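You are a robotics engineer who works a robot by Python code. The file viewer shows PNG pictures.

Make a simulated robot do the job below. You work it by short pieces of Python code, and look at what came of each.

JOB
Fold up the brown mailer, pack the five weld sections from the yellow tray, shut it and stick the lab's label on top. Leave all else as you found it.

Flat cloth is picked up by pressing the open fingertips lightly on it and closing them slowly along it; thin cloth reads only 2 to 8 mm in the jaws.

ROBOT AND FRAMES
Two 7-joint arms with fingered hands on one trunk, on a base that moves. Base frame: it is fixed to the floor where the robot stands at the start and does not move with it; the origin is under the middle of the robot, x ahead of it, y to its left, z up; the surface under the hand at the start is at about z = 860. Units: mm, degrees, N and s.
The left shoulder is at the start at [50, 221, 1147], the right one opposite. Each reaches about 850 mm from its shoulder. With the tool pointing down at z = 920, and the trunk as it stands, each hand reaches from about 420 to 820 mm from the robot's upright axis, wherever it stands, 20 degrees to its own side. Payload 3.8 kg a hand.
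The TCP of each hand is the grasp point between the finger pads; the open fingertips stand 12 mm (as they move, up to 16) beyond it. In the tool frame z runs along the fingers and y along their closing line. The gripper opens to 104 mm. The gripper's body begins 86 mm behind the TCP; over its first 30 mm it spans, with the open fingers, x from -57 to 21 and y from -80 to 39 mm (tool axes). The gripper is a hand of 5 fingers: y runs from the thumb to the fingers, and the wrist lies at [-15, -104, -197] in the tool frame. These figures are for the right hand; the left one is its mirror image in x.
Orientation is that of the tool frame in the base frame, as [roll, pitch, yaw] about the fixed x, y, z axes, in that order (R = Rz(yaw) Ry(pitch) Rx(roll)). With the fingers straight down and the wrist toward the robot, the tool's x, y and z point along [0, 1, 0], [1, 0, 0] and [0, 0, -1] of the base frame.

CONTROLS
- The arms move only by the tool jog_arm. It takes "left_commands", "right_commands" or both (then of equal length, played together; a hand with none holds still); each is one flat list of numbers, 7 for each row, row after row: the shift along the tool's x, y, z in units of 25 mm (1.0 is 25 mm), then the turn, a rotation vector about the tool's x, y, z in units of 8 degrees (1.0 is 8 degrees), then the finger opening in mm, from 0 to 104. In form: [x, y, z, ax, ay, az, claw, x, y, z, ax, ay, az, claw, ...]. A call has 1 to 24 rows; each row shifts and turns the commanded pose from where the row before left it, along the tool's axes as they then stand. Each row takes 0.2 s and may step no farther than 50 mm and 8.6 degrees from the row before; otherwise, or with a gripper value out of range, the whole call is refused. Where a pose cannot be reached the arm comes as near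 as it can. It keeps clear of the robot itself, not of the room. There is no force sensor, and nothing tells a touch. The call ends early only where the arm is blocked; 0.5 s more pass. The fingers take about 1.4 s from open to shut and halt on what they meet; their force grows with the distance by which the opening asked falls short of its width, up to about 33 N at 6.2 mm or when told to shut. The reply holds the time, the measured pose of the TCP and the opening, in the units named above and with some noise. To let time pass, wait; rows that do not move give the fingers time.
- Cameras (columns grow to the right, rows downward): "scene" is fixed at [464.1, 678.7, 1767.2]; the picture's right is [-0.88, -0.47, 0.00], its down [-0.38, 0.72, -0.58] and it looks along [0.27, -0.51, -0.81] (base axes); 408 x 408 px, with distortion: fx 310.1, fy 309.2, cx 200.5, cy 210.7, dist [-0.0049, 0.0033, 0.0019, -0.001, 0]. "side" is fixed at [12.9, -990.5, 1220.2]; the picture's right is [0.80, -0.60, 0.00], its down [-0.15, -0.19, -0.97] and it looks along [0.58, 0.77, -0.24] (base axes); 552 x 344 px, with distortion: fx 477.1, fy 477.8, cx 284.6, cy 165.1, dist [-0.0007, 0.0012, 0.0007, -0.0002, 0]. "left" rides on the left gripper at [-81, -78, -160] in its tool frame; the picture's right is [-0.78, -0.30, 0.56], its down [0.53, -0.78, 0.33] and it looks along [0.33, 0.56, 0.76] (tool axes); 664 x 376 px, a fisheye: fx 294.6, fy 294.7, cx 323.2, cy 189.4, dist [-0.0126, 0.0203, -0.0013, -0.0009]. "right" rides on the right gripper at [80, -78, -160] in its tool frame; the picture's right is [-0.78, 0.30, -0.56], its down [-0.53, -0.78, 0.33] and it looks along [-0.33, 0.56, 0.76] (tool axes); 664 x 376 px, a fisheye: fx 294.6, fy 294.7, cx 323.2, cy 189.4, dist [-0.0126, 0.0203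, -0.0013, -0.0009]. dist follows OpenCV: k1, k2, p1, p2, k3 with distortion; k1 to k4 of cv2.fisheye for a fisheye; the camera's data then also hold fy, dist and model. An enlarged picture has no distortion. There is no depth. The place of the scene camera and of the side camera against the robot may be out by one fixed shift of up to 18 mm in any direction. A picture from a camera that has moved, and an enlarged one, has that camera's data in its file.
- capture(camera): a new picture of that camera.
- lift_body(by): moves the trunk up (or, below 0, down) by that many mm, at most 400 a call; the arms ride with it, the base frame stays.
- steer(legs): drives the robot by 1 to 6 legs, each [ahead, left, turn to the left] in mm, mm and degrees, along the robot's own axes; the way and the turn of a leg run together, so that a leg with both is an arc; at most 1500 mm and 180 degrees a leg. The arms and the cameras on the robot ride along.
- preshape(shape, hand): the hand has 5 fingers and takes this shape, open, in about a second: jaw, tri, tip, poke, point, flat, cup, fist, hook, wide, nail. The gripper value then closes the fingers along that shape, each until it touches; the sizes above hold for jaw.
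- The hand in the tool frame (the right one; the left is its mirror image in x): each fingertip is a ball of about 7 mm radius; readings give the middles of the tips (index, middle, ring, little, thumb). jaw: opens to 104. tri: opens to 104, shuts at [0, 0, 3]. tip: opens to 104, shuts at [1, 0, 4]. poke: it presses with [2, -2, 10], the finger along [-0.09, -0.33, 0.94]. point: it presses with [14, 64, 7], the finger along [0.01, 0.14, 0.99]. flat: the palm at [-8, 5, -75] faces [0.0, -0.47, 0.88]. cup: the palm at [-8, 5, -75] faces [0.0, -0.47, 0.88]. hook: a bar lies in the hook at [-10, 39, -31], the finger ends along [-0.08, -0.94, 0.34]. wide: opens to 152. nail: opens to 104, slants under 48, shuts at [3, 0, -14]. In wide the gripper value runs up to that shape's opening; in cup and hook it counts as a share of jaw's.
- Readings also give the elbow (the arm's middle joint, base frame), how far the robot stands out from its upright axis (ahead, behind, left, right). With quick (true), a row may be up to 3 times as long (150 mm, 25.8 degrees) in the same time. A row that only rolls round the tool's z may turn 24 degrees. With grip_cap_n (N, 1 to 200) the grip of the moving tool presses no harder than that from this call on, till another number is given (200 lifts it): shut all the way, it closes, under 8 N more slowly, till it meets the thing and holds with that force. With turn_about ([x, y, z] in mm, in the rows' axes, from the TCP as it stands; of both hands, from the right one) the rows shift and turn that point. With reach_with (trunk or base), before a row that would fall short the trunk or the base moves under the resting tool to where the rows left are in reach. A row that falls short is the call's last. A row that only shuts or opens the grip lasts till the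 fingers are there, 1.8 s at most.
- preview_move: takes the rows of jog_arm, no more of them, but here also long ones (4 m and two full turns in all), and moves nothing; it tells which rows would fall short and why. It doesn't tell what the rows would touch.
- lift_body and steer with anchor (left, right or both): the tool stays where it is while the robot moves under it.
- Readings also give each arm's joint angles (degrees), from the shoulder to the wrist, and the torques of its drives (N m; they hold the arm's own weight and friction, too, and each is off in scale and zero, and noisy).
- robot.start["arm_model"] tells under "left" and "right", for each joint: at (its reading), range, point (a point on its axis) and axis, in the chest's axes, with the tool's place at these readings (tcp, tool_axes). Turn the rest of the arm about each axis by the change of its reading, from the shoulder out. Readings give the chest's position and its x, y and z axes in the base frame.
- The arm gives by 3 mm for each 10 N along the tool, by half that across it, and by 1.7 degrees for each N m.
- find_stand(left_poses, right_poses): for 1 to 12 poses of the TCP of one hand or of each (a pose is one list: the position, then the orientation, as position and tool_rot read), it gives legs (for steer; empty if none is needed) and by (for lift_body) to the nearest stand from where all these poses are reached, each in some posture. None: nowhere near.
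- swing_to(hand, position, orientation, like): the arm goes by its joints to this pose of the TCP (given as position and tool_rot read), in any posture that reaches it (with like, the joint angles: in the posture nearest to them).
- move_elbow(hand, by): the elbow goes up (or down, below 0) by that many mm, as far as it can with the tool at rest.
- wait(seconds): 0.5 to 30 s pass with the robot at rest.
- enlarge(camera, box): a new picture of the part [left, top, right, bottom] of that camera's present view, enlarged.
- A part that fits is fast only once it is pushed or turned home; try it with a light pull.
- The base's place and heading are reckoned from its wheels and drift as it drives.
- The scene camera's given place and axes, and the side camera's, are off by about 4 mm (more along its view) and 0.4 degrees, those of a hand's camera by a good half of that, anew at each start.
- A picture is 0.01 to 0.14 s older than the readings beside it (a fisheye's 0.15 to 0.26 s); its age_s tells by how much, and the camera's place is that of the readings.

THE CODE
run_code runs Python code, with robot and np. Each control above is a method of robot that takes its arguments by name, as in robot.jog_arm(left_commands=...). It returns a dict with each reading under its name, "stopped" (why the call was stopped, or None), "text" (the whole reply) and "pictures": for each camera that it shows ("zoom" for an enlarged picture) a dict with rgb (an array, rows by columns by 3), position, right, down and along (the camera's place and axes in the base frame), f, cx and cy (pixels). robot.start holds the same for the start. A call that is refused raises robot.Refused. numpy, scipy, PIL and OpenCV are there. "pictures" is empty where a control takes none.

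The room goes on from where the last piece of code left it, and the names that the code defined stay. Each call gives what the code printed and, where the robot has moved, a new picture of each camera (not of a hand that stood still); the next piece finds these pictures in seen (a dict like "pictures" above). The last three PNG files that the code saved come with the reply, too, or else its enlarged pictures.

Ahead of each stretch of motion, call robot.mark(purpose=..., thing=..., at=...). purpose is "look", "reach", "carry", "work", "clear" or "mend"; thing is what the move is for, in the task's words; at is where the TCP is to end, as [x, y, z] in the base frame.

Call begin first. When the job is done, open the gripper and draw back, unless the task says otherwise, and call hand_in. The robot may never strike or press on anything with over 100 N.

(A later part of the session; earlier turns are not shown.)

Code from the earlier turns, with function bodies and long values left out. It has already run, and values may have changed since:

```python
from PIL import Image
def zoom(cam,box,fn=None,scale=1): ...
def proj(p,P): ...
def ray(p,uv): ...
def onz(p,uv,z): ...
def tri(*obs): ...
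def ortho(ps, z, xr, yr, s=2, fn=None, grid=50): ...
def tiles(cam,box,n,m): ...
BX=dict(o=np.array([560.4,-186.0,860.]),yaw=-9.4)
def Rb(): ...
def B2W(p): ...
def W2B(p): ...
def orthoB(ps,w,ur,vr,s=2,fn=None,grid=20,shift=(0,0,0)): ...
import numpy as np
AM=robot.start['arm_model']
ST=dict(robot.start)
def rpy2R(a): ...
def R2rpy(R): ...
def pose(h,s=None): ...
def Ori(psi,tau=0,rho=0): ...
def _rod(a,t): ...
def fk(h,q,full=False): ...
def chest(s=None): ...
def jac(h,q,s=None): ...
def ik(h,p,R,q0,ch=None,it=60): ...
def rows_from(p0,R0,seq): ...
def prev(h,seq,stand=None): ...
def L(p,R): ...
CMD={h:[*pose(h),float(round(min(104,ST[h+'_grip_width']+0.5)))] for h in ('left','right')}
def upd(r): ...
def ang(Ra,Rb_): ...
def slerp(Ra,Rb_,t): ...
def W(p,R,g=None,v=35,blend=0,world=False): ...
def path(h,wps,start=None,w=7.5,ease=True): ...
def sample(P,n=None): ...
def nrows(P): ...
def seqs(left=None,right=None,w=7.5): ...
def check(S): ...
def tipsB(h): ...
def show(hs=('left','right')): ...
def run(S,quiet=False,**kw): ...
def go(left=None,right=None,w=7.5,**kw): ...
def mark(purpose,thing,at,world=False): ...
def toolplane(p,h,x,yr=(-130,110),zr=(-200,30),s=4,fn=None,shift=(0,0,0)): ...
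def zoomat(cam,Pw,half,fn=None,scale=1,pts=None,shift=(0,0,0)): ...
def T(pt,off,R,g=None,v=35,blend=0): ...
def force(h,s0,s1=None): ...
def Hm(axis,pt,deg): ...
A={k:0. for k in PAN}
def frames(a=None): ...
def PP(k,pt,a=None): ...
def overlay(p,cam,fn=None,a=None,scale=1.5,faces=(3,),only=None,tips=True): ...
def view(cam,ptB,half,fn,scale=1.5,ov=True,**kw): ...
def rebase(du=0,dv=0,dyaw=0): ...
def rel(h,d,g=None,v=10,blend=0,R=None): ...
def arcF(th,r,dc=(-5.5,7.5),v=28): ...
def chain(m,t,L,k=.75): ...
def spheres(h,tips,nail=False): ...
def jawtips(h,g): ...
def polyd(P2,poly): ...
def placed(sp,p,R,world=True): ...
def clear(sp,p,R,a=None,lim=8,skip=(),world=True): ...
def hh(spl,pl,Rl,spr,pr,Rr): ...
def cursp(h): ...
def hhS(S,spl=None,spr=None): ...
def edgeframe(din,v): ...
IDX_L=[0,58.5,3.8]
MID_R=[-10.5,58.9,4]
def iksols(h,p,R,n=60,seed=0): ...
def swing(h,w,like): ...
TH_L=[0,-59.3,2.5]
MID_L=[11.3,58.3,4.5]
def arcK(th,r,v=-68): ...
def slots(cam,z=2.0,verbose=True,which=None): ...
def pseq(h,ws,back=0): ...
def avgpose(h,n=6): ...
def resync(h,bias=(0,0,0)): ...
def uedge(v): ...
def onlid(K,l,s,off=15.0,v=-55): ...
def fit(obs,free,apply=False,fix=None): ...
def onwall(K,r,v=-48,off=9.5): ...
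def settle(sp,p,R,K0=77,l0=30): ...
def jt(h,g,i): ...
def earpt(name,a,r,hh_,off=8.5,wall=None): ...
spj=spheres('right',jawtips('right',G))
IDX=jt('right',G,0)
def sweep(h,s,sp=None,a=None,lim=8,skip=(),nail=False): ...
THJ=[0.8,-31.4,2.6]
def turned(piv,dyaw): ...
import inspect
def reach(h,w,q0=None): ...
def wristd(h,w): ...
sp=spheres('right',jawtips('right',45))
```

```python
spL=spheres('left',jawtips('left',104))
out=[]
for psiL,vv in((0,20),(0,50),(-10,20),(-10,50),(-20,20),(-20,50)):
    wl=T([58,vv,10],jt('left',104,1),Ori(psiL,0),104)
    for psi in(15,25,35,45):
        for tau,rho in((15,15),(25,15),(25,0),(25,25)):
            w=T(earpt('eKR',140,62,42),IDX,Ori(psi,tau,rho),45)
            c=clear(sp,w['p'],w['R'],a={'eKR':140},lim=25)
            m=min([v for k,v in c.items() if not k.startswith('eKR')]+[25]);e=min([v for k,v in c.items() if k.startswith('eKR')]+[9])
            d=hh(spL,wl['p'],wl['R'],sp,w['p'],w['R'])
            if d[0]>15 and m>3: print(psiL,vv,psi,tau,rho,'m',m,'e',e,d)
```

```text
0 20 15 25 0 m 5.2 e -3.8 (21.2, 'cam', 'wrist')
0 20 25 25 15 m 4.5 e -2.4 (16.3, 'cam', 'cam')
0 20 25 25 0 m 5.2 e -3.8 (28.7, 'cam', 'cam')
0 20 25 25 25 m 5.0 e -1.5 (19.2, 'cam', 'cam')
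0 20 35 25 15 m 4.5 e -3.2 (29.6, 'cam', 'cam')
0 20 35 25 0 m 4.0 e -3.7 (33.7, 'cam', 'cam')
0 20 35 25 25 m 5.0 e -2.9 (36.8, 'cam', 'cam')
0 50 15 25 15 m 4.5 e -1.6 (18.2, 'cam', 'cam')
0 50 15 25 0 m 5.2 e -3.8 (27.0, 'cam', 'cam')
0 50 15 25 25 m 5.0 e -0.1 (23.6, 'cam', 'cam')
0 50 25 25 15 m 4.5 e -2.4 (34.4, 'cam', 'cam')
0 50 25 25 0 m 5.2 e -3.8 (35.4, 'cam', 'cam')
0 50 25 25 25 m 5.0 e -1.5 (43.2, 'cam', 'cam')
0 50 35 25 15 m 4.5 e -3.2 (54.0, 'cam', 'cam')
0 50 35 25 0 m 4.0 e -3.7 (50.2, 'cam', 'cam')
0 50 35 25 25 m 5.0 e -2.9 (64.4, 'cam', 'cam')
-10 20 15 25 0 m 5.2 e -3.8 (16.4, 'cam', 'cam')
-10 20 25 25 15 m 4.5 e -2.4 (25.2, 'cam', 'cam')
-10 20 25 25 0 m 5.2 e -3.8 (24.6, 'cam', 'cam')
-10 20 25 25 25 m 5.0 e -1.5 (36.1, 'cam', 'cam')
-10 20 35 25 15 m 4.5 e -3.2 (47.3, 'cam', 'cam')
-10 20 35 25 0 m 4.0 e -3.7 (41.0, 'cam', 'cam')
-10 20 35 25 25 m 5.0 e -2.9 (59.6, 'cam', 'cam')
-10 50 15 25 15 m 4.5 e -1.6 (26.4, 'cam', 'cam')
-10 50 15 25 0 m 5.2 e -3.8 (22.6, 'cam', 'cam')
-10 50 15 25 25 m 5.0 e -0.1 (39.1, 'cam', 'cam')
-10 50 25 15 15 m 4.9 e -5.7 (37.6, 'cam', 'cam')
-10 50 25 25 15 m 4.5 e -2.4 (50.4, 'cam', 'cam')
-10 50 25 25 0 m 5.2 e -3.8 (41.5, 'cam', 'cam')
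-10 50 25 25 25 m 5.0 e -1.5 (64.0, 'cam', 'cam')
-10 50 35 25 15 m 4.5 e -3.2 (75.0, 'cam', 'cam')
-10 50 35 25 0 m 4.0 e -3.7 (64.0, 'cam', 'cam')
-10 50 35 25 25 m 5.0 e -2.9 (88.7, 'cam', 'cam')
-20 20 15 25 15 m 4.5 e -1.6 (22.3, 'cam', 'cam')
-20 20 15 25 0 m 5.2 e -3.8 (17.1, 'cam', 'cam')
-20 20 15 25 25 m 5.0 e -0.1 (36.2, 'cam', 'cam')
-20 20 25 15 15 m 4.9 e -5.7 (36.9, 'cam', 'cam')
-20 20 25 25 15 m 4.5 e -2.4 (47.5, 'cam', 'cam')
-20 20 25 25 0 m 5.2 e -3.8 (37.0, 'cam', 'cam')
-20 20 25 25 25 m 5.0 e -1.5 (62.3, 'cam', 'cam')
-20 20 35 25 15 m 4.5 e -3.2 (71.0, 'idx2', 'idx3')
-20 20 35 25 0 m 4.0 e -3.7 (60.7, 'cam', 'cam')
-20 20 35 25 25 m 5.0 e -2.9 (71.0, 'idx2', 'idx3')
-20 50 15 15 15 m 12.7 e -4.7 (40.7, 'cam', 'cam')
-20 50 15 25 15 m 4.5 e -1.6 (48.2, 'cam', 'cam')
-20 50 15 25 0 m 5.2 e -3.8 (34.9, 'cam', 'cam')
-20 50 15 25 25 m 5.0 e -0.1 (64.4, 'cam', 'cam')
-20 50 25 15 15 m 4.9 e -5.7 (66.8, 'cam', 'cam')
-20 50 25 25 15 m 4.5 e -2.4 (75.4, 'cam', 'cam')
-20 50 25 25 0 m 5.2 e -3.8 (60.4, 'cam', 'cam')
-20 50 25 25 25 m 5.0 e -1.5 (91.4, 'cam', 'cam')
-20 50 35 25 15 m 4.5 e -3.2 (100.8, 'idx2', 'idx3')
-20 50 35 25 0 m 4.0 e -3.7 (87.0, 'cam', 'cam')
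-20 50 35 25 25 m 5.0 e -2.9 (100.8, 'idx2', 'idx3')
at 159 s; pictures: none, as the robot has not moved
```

```python
RL=Ori(-10,0)
wR0=[rel('right',[-1,-35,2],g=50,v=14,blend=15),T(earpt('eKR',-6,62,42)+[5,0,0],IDX,Ori(50,22,0),45,v=18)]
wL=[rel('left',[-6,0,32],g=104,v=18,blend=20),T([30,110,38],jt('left',104,1),Ori(-12,4),104,v=40,blend=50),T([56,15,30],jt('left',104,1),RL,104,v=35,blend=12),T([58,15,12],jt('left',104,1),RL,104,v=9)]
S1=seqs(right=wR0);print(sweep('right',S1['right'],a={'eKR':-6}));check(S1)
S2=seqs(left=wL);print(sweep('left',S2['left']));check(S2)
```

```text
{'eKR:th2': (4.9, 0), 'eKR:th3': (-0.4, 0), 'dR:idx1': (7.9, 0), 'dR:palm': (-5.8, 0), 'eKR:idx2': (5.4, 6), 'eKR:idx3': (5.0, 6)}
right 7 rows: every row is in reach
{'oL:idx3': (3.1, 0), 'tL:idx3': (3.1, 0), 'tL:mid3': (5.2, 0), 'iL:idx3': (5.3, 0), 'iL:mid3': (2.1, 0), 'iL:ring3': (6.1, 0), 'iL:th3': (1.5, 0), 'z0:th3': (4.5, 0), 'lid:palm': (6.0, 7), 'base:idx3': (3.0, 9), 'base:mid3': (2.0, 9), 'K:lit3': (7.0, 9), 'base:ring3': (6.0, 9), 'base:th3': (3.5, 9), 'z0:mid3': (5.0, 9)}
left 10 rows: every row is in reach
at 162 s; pictures: scene, side
```

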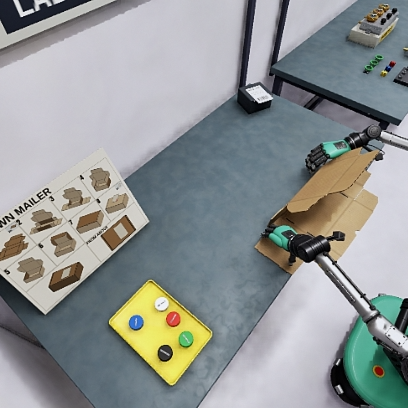

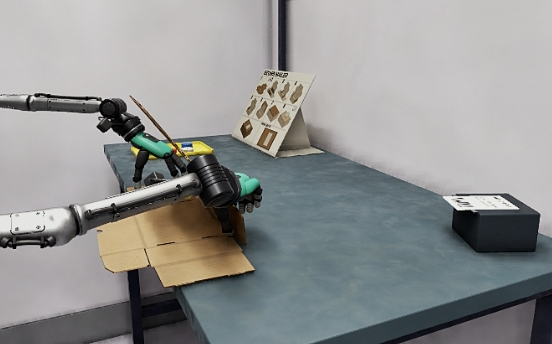

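```python
mark('reach','mailer: right back ear',W2B(wR0[-1]['p']))
run(S1,quiet=True)
wL[-1]=T([58,15,3.5],jt('left',104,1),RL,104,v=8)
mark('reach','mailer: hold the base down',W2B(wL[-1]['p']))
go(left=wL)
show(['right'])
slots('left');slots('right');slots('scene')
view('side',[0,0,80],130,'b.png',scale=2)
```

```text
t 167.1
left tcpB [ 0.7 12.5 12.3] err [ 2.7 -1.9  4.8] rot 1.0 g 102.5 q [86, 24, -86, 80, 51, -60, 50]
   tips [[57.8, -3.6, 10.3], [59.5, 14.6, 10.5], [64.0, 30.0, 13.5], [64.2, 46.5, 33.4], [-57.1, 21.5, 8.9]]
right tcpB [  84.2 -204.6   37.3] err [1.5 2.5 0.6] rot 0.3 g 45.4 q [64, 37, -45, 60, 96, -49, -49]
   tips [[98.3, -178.2, 45.1], [111.8, -189.0, 45.5], [123.4, -200.8, 49.3], [133.3, -212.0, 62.8], [67.2, -224.9, 23.0]]
left {(-42, 116.9): (np.float64(1.3), np.float64(-0.5)), (42, -116.9): (np.float64(2.4), np.float64(-0.2)), (-42, -116.9): (np.float64(1.8), np.float64(-0.1))}
right {(42, 116.9): (np.float64(-0.3), np.float64(-3.1)), (42, -116.9): (np.float64(0.5), np.float64(-0.9)), (-42, -116.9): (np.float64(1.3), np.float64(-1.0))}
scene {(42, 116.9): (np.float64(3.3), np.float64(1.5)), (-42, 116.9): (np.float64(2.5), np.float64(2.1))}
at 167 s; pictures: scene, right, left, side, b.png
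```

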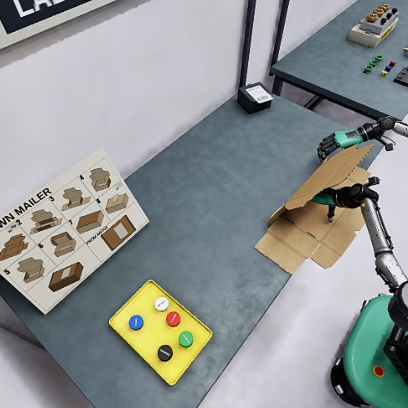

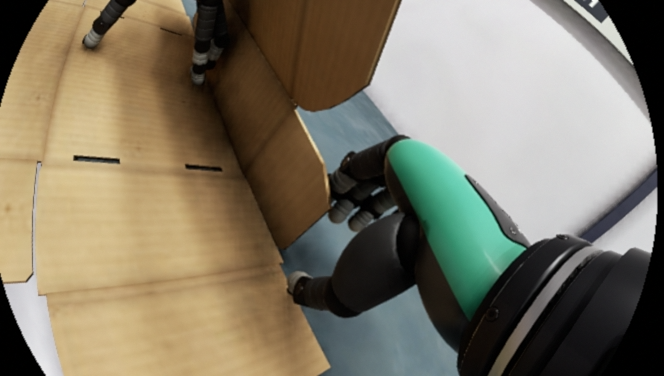

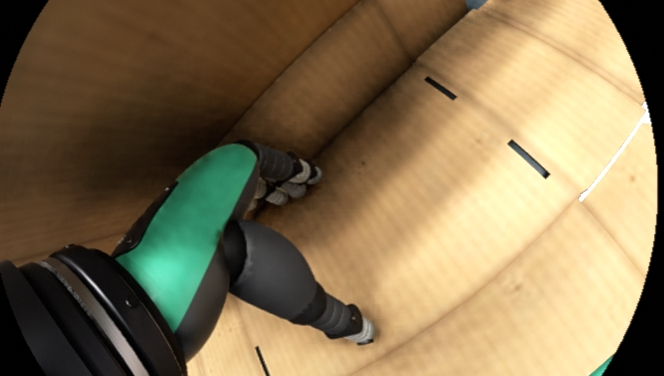

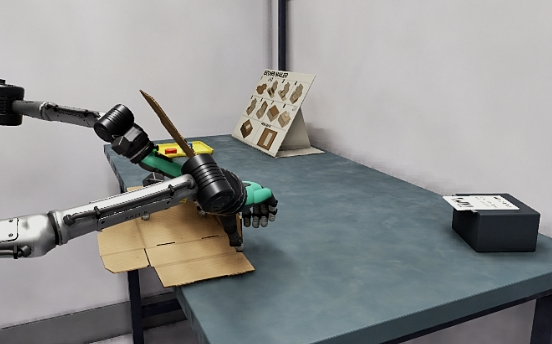

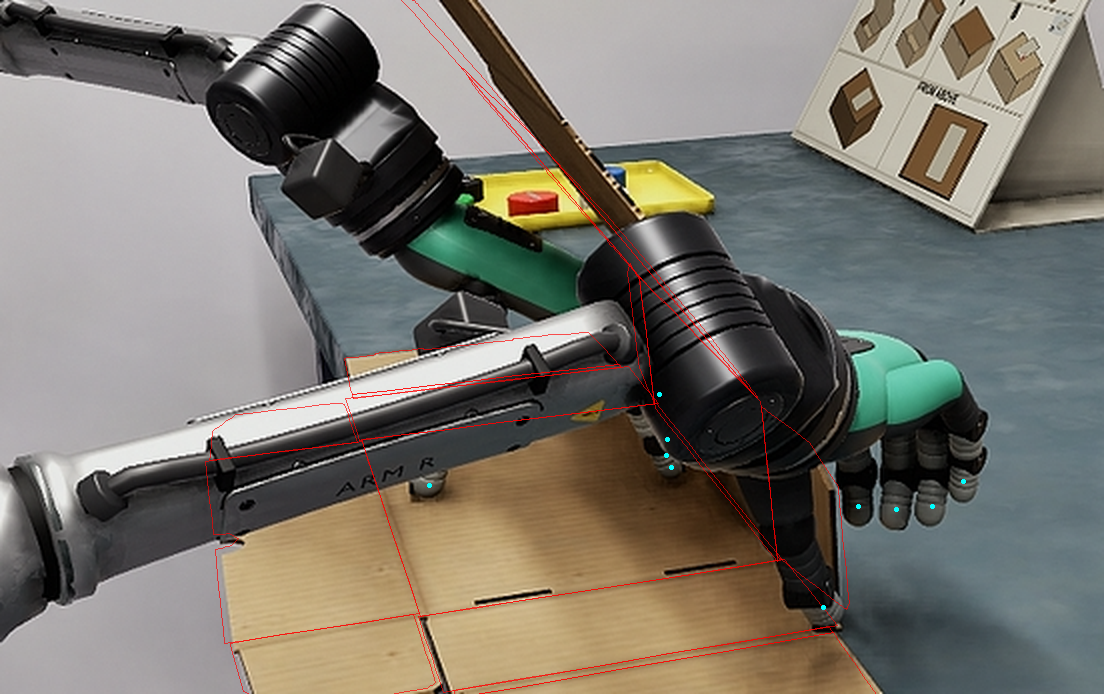

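```python
rebase(1.2,-0.3,0)
A.update(K=91,lid=29,eKR=-3)
er=[(5,Ori(49,21,0)),(25,Ori(48,20,3)),(45,Ori(45,18,8)),(70,Ori(42,18,12)),(95,Ori(38,20,15)),(118,Ori(35,22,15)),(138,Ori(35,24,15))]
wR=[T(earpt('eKR',a,60,42),IDX,R,45,v=14,blend=8) for a,R in er]
S=seqs(right=wR);print(len(S['right']),hhS(S),sweep('right',S['right'],skip=('eKR',)));check(S)
mark('work','mailer: fold the right back ear in',W2B(wR[-1]['p']))
run(S)
slots('left');slots('scene')
A['eKR']=140
pl=robot.capture(camera='left')['pictures']['left'];pr=robot.capture(camera='right')['pictures']['right']
def both(fn='c.png',scale=1.5,**kw):
    pl=robot.capture(camera='left')['pictures']['left'];pr=robot.capture(camera='right')['pictures']['right']
    i1=overlay(pl,'left',scale=scale,**kw);i2=overlay(pr,'right',scale=scale,**kw)
    im=Image.new('RGB',(i1.width,i1.height*2));im.paste(i1,(0,0));im.paste(i2,(0,i1.height));im.save(fn);return pl,pr
both()
```

```text
{'o': array([ 400.81690405, -104.41652779,  860.        ]), 'yaw': -14.0}
13 (40.7, 'cam', 'cam', 12) {'base:th3': (7.9, 12), 'dR:lit1': (7.8, 12), 'dR:lit2': (7.8, 12)}
right 13 rows: every row is in reach
t 170.2
right tcpB [ 11.1 -98.5  33.2] err [0.1 2.3 0.5] rot 0.4 g 45.3 q [55, 42, -52, 91, 64, -34, 12]
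   tips [[32.9, -79.1, 43.4], [42.5, -92.3, 38.4], [51.0, -107.5, 38.7], [58.9, -123.6, 47.7], [-12.4, -110.1, 18.4]]
left {(-42, 116.9): (np.float64(-0.2), np.float64(2.0)), (42, -116.9): (np.float64(-0.4), np.float64(1.0)), (-42, -116.9): (np.float64(-0.7), np.float64(1.4))}
scene {(42, 116.9): (np.float64(2.0), np.float64(2.2)), (-42, 116.9): (np.float64(1.4), np.float64(3.2))}
at 171 s; pictures: scene, right, left, side, c.png
```

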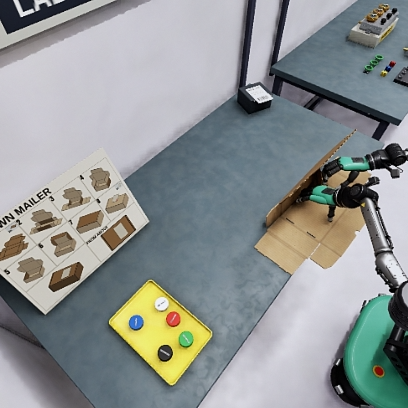

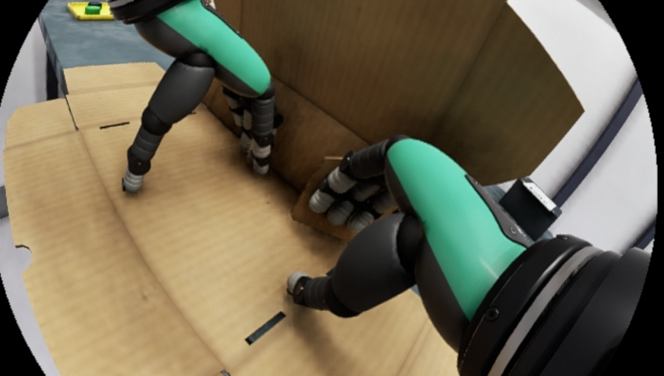

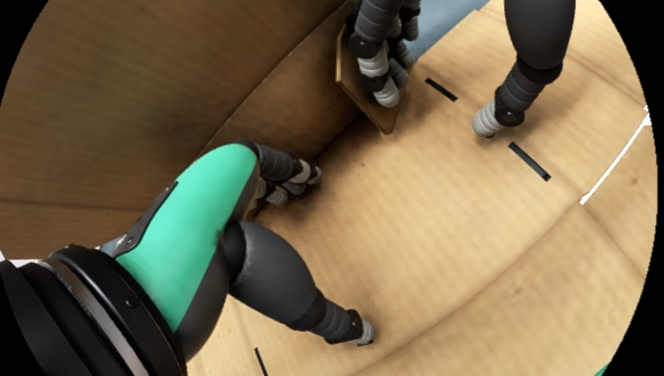

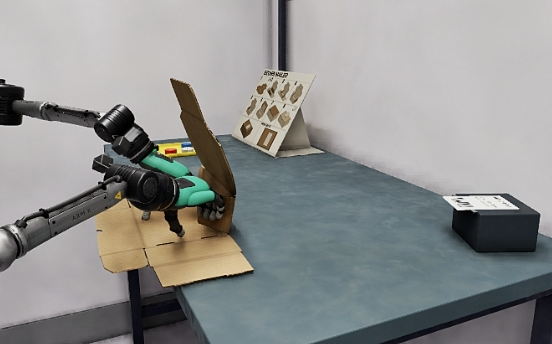

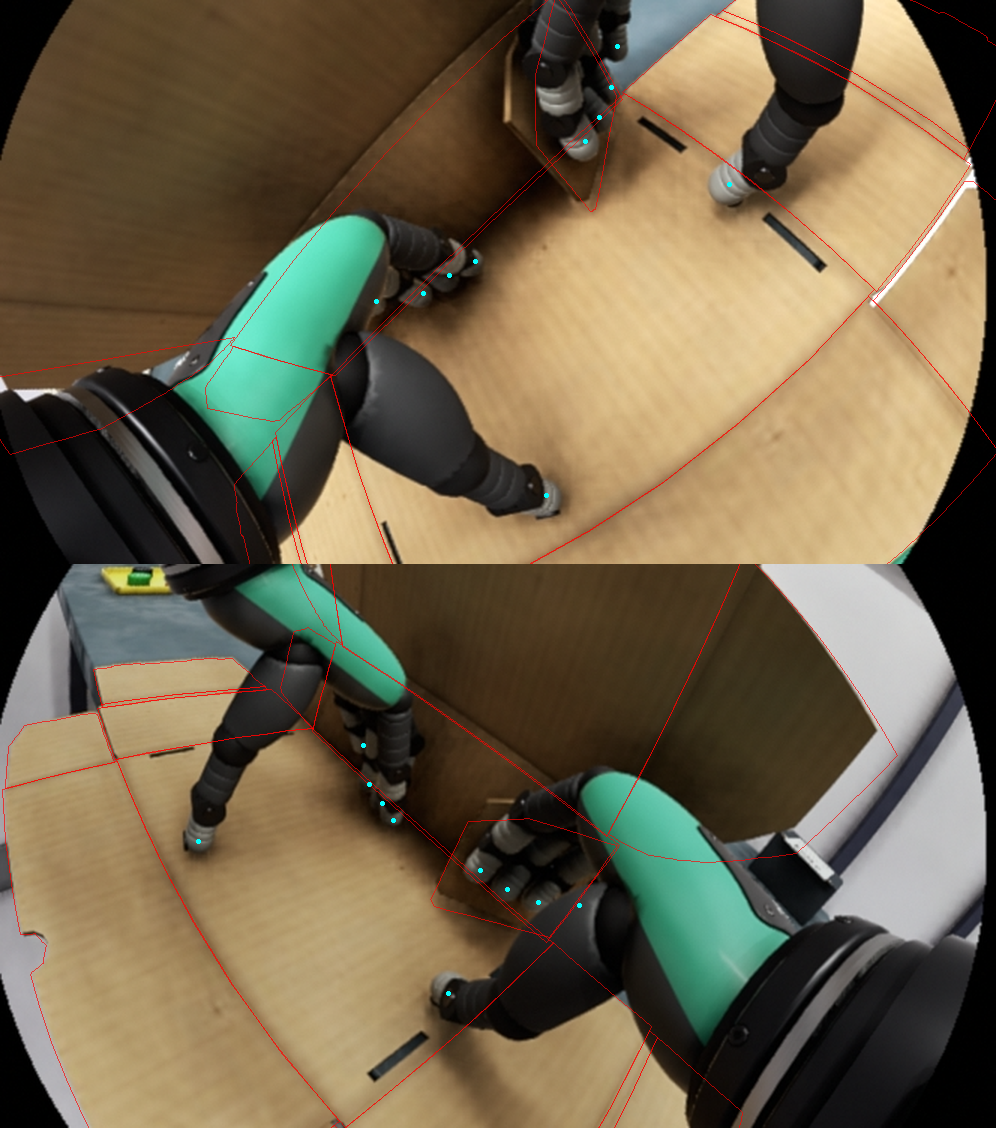

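```python
rebase(-0.4,1.4,0)
A.update(K=90,lid=30,eKR=80)
for rho in(-35,-45,-55):
  for psi,tau in((90,0),(80,0)):
    R=Ori(psi,tau,rho);w=W([22,-122,42],R,10)
    print(rho,psi,clear(spheres('right',jawtips('right',14)),w['p'],w['R'],a={'eKR':88},lim=12,skip=('eKR',)),wristd('right',w),pseq('right',[w]),round(ang(CMD['right'][1],w['R'])))
RP=Ori(85,0,-45)
wR=[W([-14,-108,48],slerp(Ori(35,24,15),RP,.45),52,v=14,blend=15),W([-16,-126,70],RP,60,v=16,blend=15),W([21,-126,43],RP,56,v=14)]
S=seqs(right=wR);print(len(S['right']),hhS(S));check(S)
for i,(p,R,g) in enumerate(S['right']):
    spx=spheres('right',jawtips('right',g))
    free=[e for e in range(60,141,10) if min([v for k,v in clear(spx,p,R,a={'eKR':e},lim=5).items() if k.startswith('eKR')]+[5])>0]
    print(i,W2B(p).round(),free,clear(spx,p,R,skip=('eKR',)))
```

```text
{'o': array([ 400.76747641, -102.96134502,  860.        ]), 'yaw': -14.0}
-35 90 {} 495 every row is in reach 73
-35 80 {} 481 every row is in reach 67
-45 90 {} 472 every row is in reach 78
-45 80 {} 459 every row is in reach 73
-55 90 {} 454 every row is in reach 84
-55 80 {} 442 every row is in reach 80
14 (29.5, 'cam', 'palm', 9)
right 14 rows: every row is in reach
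0 [   9. -103.   34.] [140] {}
1 [   3. -104.   38.] [60, 140] {}
2 [  -2. -105.   41.] [60, 70, 130, 140] {}
3 [  -7. -107.   44.] [60, 70, 80, 130, 140] {}
4 [ -10. -109.   48.] [60, 70, 80, 90, 100, 130, 140] {}
5 [ -13. -111.   51.] [60, 70, 80, 90, 100, 130, 140] {}
6 [ -14. -114.   55.] [60, 70, 80, 90, 100, 120, 130, 140] {}
7 [ -15. -117.   59.] [60, 70, 80, 90, 100, 110, 120, 130, 140] {}
8 [ -15. -120.   62.] [60, 70, 80, 90, 100, 110, 120, 130, 140] {}
9 [ -14. -123.   65.] [60, 70, 80, 90, 100, 110, 120, 130, 140] {}
10 [  -7. -126.   63.] [60, 70, 80, 90, 100, 110, 120, 130, 140] {}
11 [   4. -126.   55.] [60, 70, 80, 90, 100, 130, 140] {}
12 [  15. -126.   47.] [70, 80, 90, 100, 140] {}
13 [  21. -126.   43.] [70, 80, 90, 100, 140] {}
at 171 s; pictures: scene, side
```

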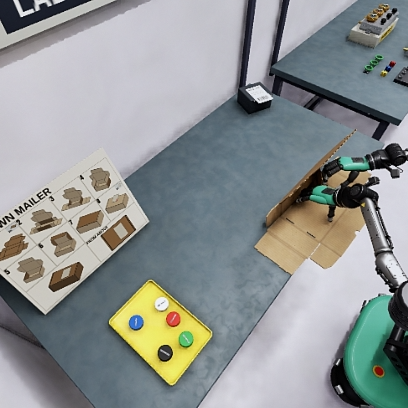

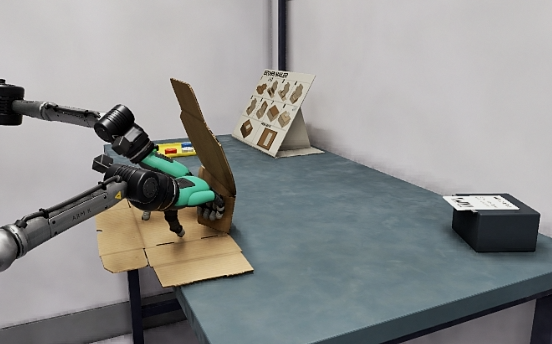

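```python
upd(robot.wait(seconds=4))
RP=Ori(85,0,-38)
wR=[W([-14,-110,50],slerp(Ori(35,24,15),RP,.5),54,v=14,blend=15),W([-10,-130,72],RP,64,v=16)]
mark('reach','mailer: pinch the right back ear',[21,-126,43])
go(right=wR)
pl,pr=both()
view('side',[0,0,100],130,'b.png',scale=2)
```

```text
t 177.2
right tcpB [  -9.5 -127.2   73. ] err [0.5 2.8 1. ] rot 0.3 g 63.2 q [69, 48, -62, 101, 68, -48, -46]
   tips [[-8.5, -88.8, 65.7], [4.9, -89.4, 77.3], [14.5, -89.6, 90.0], [21.1, -87.8, 109.3], [-10.7, -167.7, 70.1]]
at 178 s; pictures: scene, right, left, side, c.png, b.png
```

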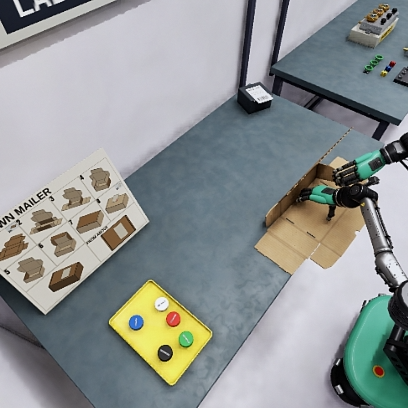

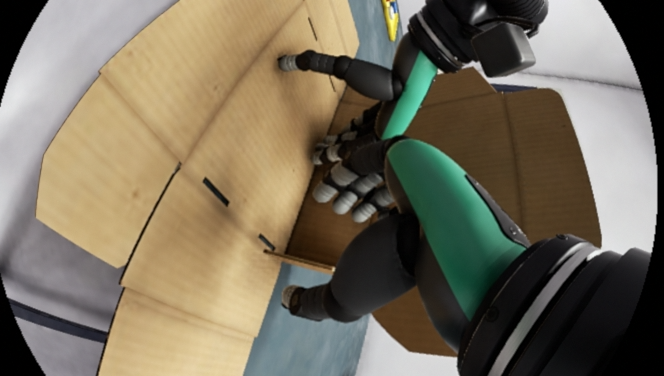

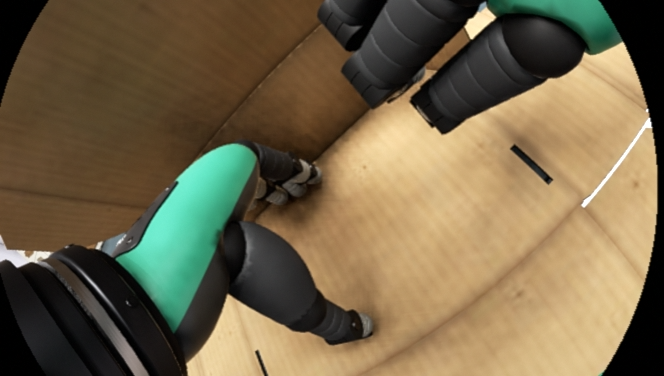

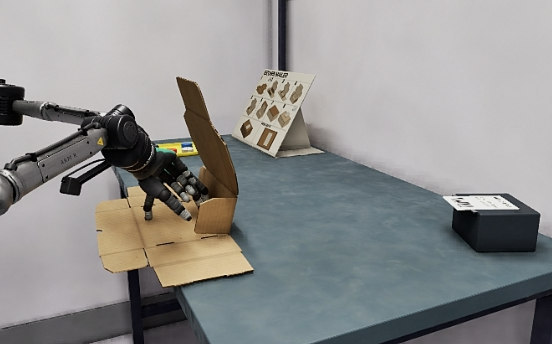

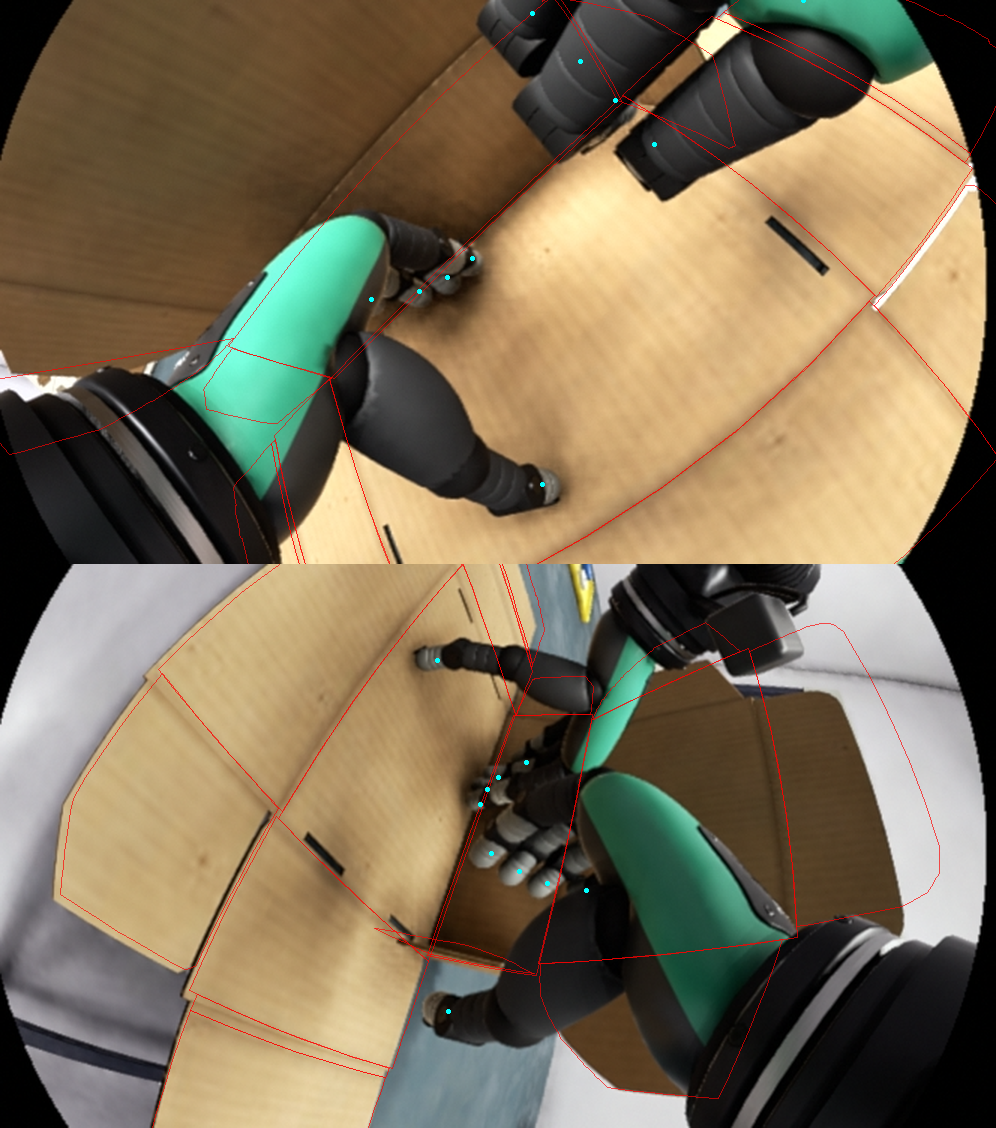

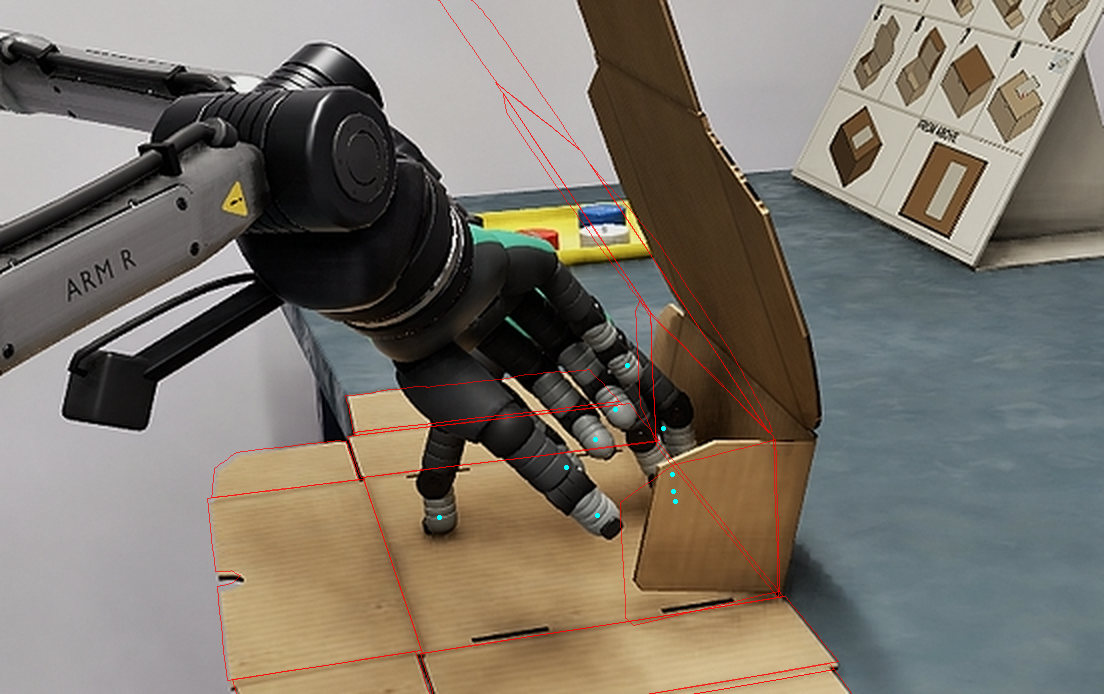

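```python
ps=view('side',[0,0,100],130,'b.png',scale=2,ov=False)
obs=[(ps,'side',(634,582),2,'eKR',[86,-195,1.5]),(ps,'side',(652,484),2,'eKR',[139.5,-195,1.5]),(ps,'side',(692,450),2,'eKR',[151.5,-170,1.5]),(ps,'side',(814,438),2,'K',[156.7,-120.5,0]),(ps,'side',(703,113),2,'lid',[311,-112.5,0])]
fit(obs,['K','lid','eKR'],apply=True)
overlay(ps,'side','b.png',scale=2)
```

```text
{'K': 80.1, 'lid': 25.4, 'eKR': 79.7} res px [-3, 10, -5, -10, 11, -3, -6, -3, -2, -5]
at 179 s; pictures: b.png
```

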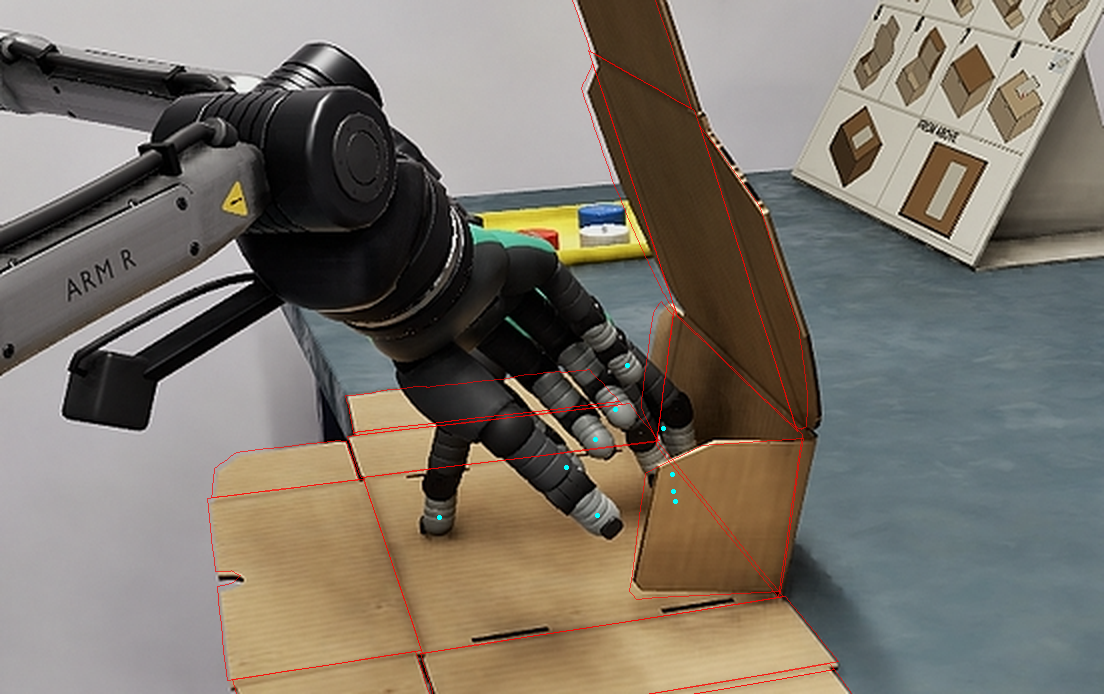

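```python
A.update(K=78,lid=27,eKR=79)
def earpose(name,a,r,hh_,R_at,a_ref):
    "tool pose riding on an ear; R_at is the tool orientation at angles a_ref"
    s=1 if name[-1]=='L' else -1;k=1 if name[1]=='K' else -1
    F0=frames(a_ref)[name];F1=frames(a)[name]
    return (F1@np.array([k*(79.5+hh_),s*(120.5+r),1.5,1]))[:3],F1[:3,:3]@F0[:3,:3].T@R_at
ref={'K':90,'eKR':90};R90=Ori(90,0,-33)
p1,R1=earpose('eKR',{'K':78,'eKR':80},54,38,R90,ref)
p2,R2=earpose('eKR',{'K':92,'eKR':85},54,38,R90,ref)
print(p1,p2,ang(R1,RP))
S=seqs(right=[W(p1,R1,40,v=12)]);print(sweep('right',S['right']),hhS(S))
run(S,quiet=True)
go(right=[W(p1,R1,0)],quiet=True)
show(['right'])
mark('work','mailer: set the back wall upright by its ear',p2)
go(right=[W(p2,R2,0,v=5)],w=4)
view('side',[0,0,100],130,'b.png',scale=2,a={'K':92,'eKR':85})
```

```text
[  35.38312785 -129.87700159   49.72627326] [  24.41207559 -125.20641011   37.59944997] 22.655274159449277
{} (38.2, 'cam', 'palm', 0)
right tcpB [  35.9 -127.1   48.7] err [ 0.5  2.7 -1. ] rot 0.4 g 4.4 q [77, 30, -59, 60, 98, -68, -84]
   tips [[30.2, -119.5, 44.3], [47.1, -118.5, 50.4], [59.0, -117.0, 58.3], [69.7, -115.6, 75.5], [35.1, -131.1, 47.9]]
t 185.4
right tcpB [  24.8 -123.3   37.6] err [0.4 1.9 0. ] rot 0.5 g 3.6 q [70, 41, -62, 83, 86, -49, -74]
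   tips [[19.7, -115.7, 30.8], [36.0, -115.6, 42.1], [45.7, -115.0, 52.6], [51.9, -114.3, 72.0], [24.5, -126.7, 36.4]]
at 185 s; pictures: scene, right, side, b.png
```

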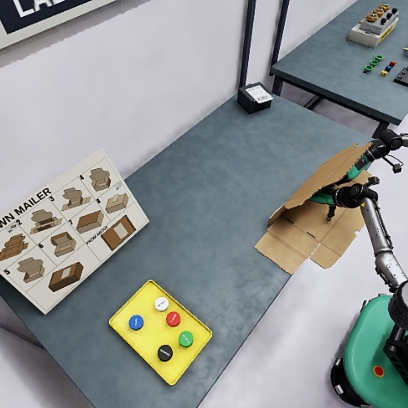

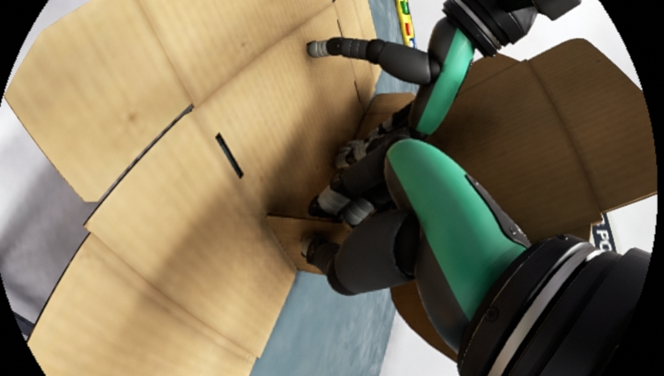

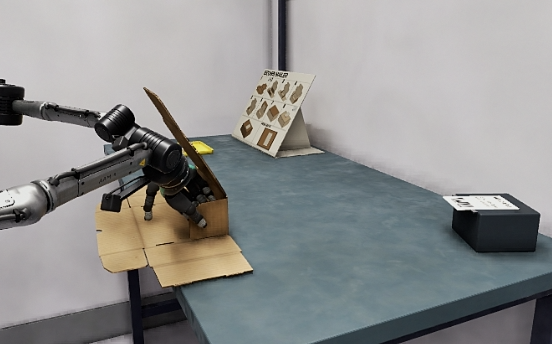

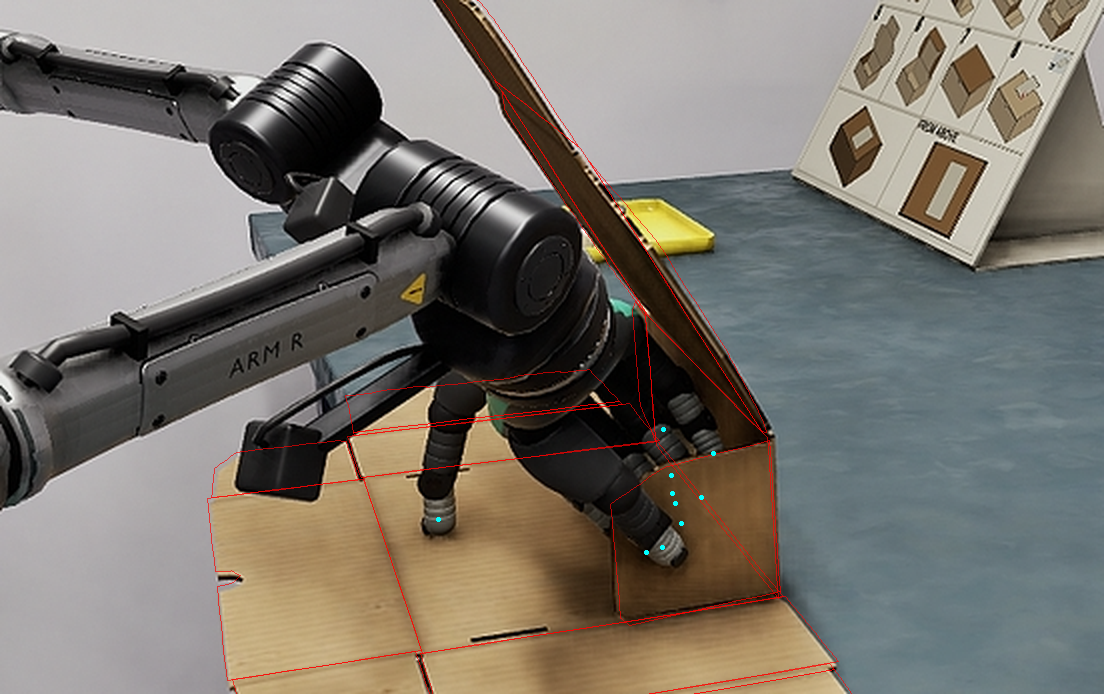

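```python
A.update(K=92,lid=29,eKR=87)
def lidpt(al,s,v,off=8.5,K=92): return PP('lid',[156.7+s,v,1.5+off],{'lid':al,'K':K})
spR=cursp('right');spL=spheres('left',jawtips('left',50))
for psi in(-10,-25,-40):
  for tau in(35,55):
    for vv in(-40,-65,-90):
        d=[];m=[]
        for al in(29,10,-15,-45):
            w=T(lidpt(al,125,vv),jt('left',50,1),Ori(psi,tau),50)
            d.append(hh(spL,w['p'],w['R'],spR,*pose('right')))
            c=clear(spL,w['p'],w['R'],a={'lid':al},lim=5);m.append(min(list(c.values())+[5]))
        print(psi,tau,vv,min(d),m,wristd('left',w))
```

```text
-10 35 -40 (51.4, 'idx3', 'palm') [-9.0, -3.4, -0.5, -0.0] 556
-10 35 -65 (34.9, 'th3', 'palm') [-9.0, -3.4, -0.5, -0.0] 564
-10 35 -90 (20.6, 'th3', 'palm') [-9.0, -3.4, -0.5, -0.0] 573
-10 55 -40 (35.4, 'cam', 'palm') [-2.7, -0.8, -0.0, -7.1] 551
-10 55 -65 (15.3, 'cam', 'wrist') [-2.7, -0.8, -0.0, -7.1] 559
-10 55 -90 (-7.5, 'cam', 'wrist') [-2.7, -0.8, -0.0, -7.1] 568
-25 35 -40 (52.9, 'idx3', 'palm') [-9.4, -8.0, -4.6, -1.5] 560
-25 35 -65 (38.0, 'idx3', 'palm') [-9.4, -8.0, -4.6, -1.5] 566
-25 35 -90 (27.1, 'th3', 'palm') [-9.4, -8.0, -4.6, -1.5] 572
-25 55 -40 (52.5, 'th3', 'palm') [-7.1, -5.1, -3.7, -7.3] 555
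-25 55 -65 (29.9, 'th3', 'palm') [-7.1, -5.1, -3.7, -7.3] 560
-25 55 -90 (7.7, 'th3', 'palm') [-7.1, -5.1, -3.7, -7.3] 567
-40 35 -40 (55.2, 'idx3', 'palm') [-13.0, -8.7, -7.0, -4.3] 585
-40 35 -65 (40.0, 'idx3', 'palm') [-13.0, -8.7, -7.0, -4.3] 588
-40 35 -90 (28.9, 'idx3', 'palm') [-13.0, -8.7, -7.0, -4.3] 592
-40 55 -40 (55.2, 'idx3', 'palm') [-9.0, -7.7, -7.0, -7.5] 581
-40 55 -65 (38.0, 'th3', 'palm') [-9.0, -7.7, -7.0, -7.5] 584
-40 55 -90 (16.0, 'th3', 'palm') [-9.0, -7.7, -7.0, -7.5] 588
at 185 s; pictures: none, as the robot has not moved
```

```python
ML=jt('left',50,1)
wL=[rel('left',[-10,0,28],g=90,v=16,blend=15),T([5,-15,105],ML,Ori(-10,35),60,v=30,blend=30),T(lidpt(35,125,-55),ML,Ori(-10,52),50,v=25,blend=10)]
S=seqs(left=wL);print(len(S['left']),sweep('left',S['left']),hhS(S,spl=spheres('left',jawtips('left',70))))
wL2=[T(lidpt(al,125,vv),ML,Ori(-10,t),50,v=14,blend=10) for al,vv,t in((20,-62,50),(5,-70,48),(-10,-76,45),(-25,-80,42))]
S=seqs(left=wL+wL2);print(len(S['left']),hhS(S,spl=spheres('left',jawtips('left',60))));check(S)
```

```text
10 {'base:idx3': (2.5, 0), 'base:mid3': (1.5, 0), 'base:ring3': (5.5, 0), 'base:th3': (3.0, 0), 'z0:mid3': (4.5, 0)} (37.7, 'idx3', 'palm', 8)
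19 (20.1, 'th3', 'palm', 14)
left 19 rows: every row is in reach
at 187 s; pictures: scene, side
```

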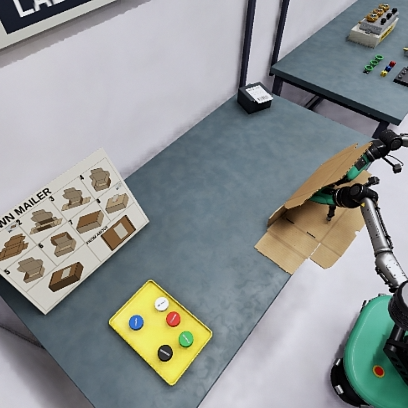

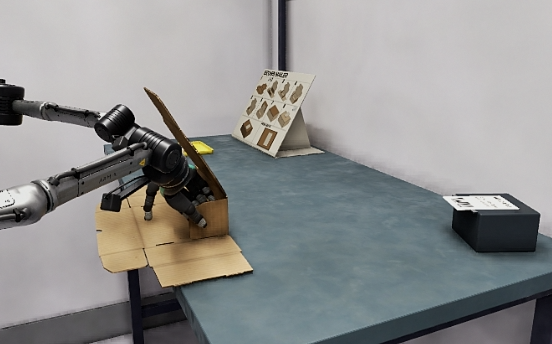

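```python
mark('work','mailer: brace the back wall by its ear',W2B(CMD['right'][0])+[0,0,-4])
go(right=[rel('right',[-1,0,-4],v=3)])
mark('work','mailer: bend the lid back out of the way',W2B(wL2[-1]['p']))
run(seqs(left=wL+wL2));show(['right'])
slots('right');slots('scene')
ps=view('side',[0,0,100],130,'b.png',scale=2,a={'lid':-25})
```

```text
t 188.1
right tcpB [  23.6 -123.4   35.3] err [0.2 1.8 1.7] rot 0.6 g 3.9 q [70, 41, -62, 83, 86, -49, -74]
   tips [[20.2, -116.4, 30.3], [32.8, -115.9, 39.0], [45.4, -115.1, 51.1], [50.6, -114.3, 69.7], [24.2, -126.7, 34.0]]
t 192.3
left tcpB [ 92.  -85.5 177.8] err [ 2.1  0.7 -0.8] rot 0.2 g 50.3 q [90, 13, -84, 75, 7, -50, 78]
   tips [[115.9, -95.7, 195.5], [121.0, -79.5, 196.8], [121.2, -63.0, 199.9], [117.0, -47.1, 210.3], [69.2, -81.9, 153.8]]
right tcpB [  25.7 -124.    36.6] err [2.3 1.2 3. ] rot 0.5 g 3.9 q [70, 41, -62, 83, 86, -49, -74]
   tips [[22.4, -117.0, 31.6], [35.6, -117.1, 39.4], [46.8, -117.0, 53.1], [52.7, -115.2, 71.1], [27.2, -129.8, 35.6]]
right {(-42, -116.9): (np.float64(8.0), np.float64(10.5))}
scene {}
at 192 s; pictures: scene, left, side, b.png
```

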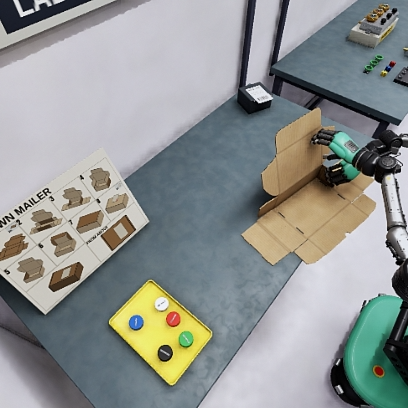

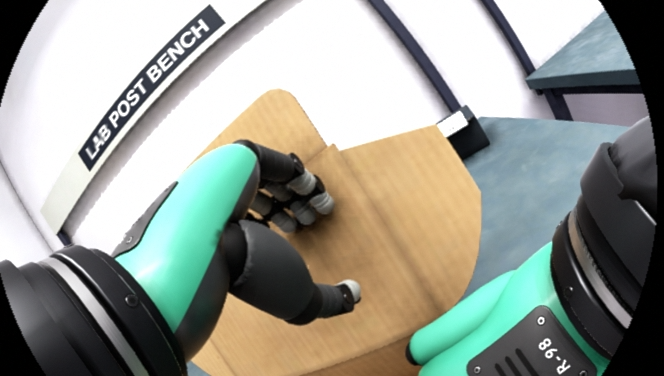

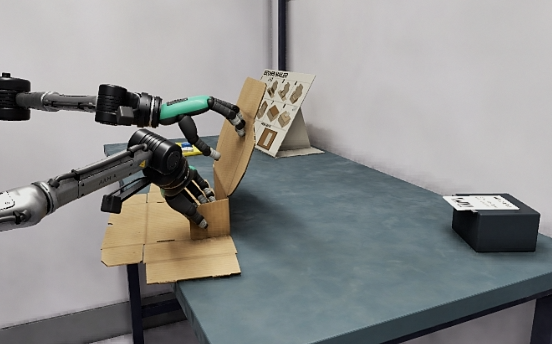

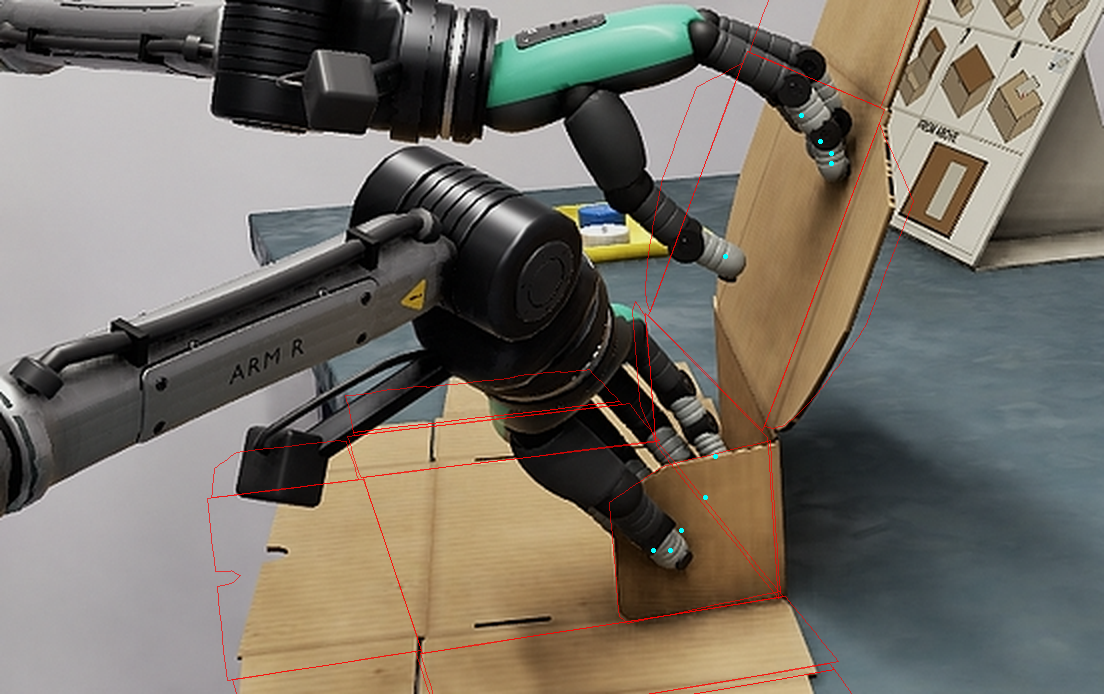

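```python
BX0={'o':BX['o'].copy(),'yaw':BX['yaw']}
turned([79.5,-120.5],-10)
A.update(lid=-20,eKR=77)
slots('right');slots('scene');slots('side')
ps=view('side',[0,0,100],130,'b.png',scale=2)
pc=view('scene',[0,0,40],75,'a.png',scale=2)
```

```text
right {(-42, -116.9): (np.float64(8.0), np.float64(10.5))}
scene {}
side {}
at 192 s; pictures: b.png, a.png
```

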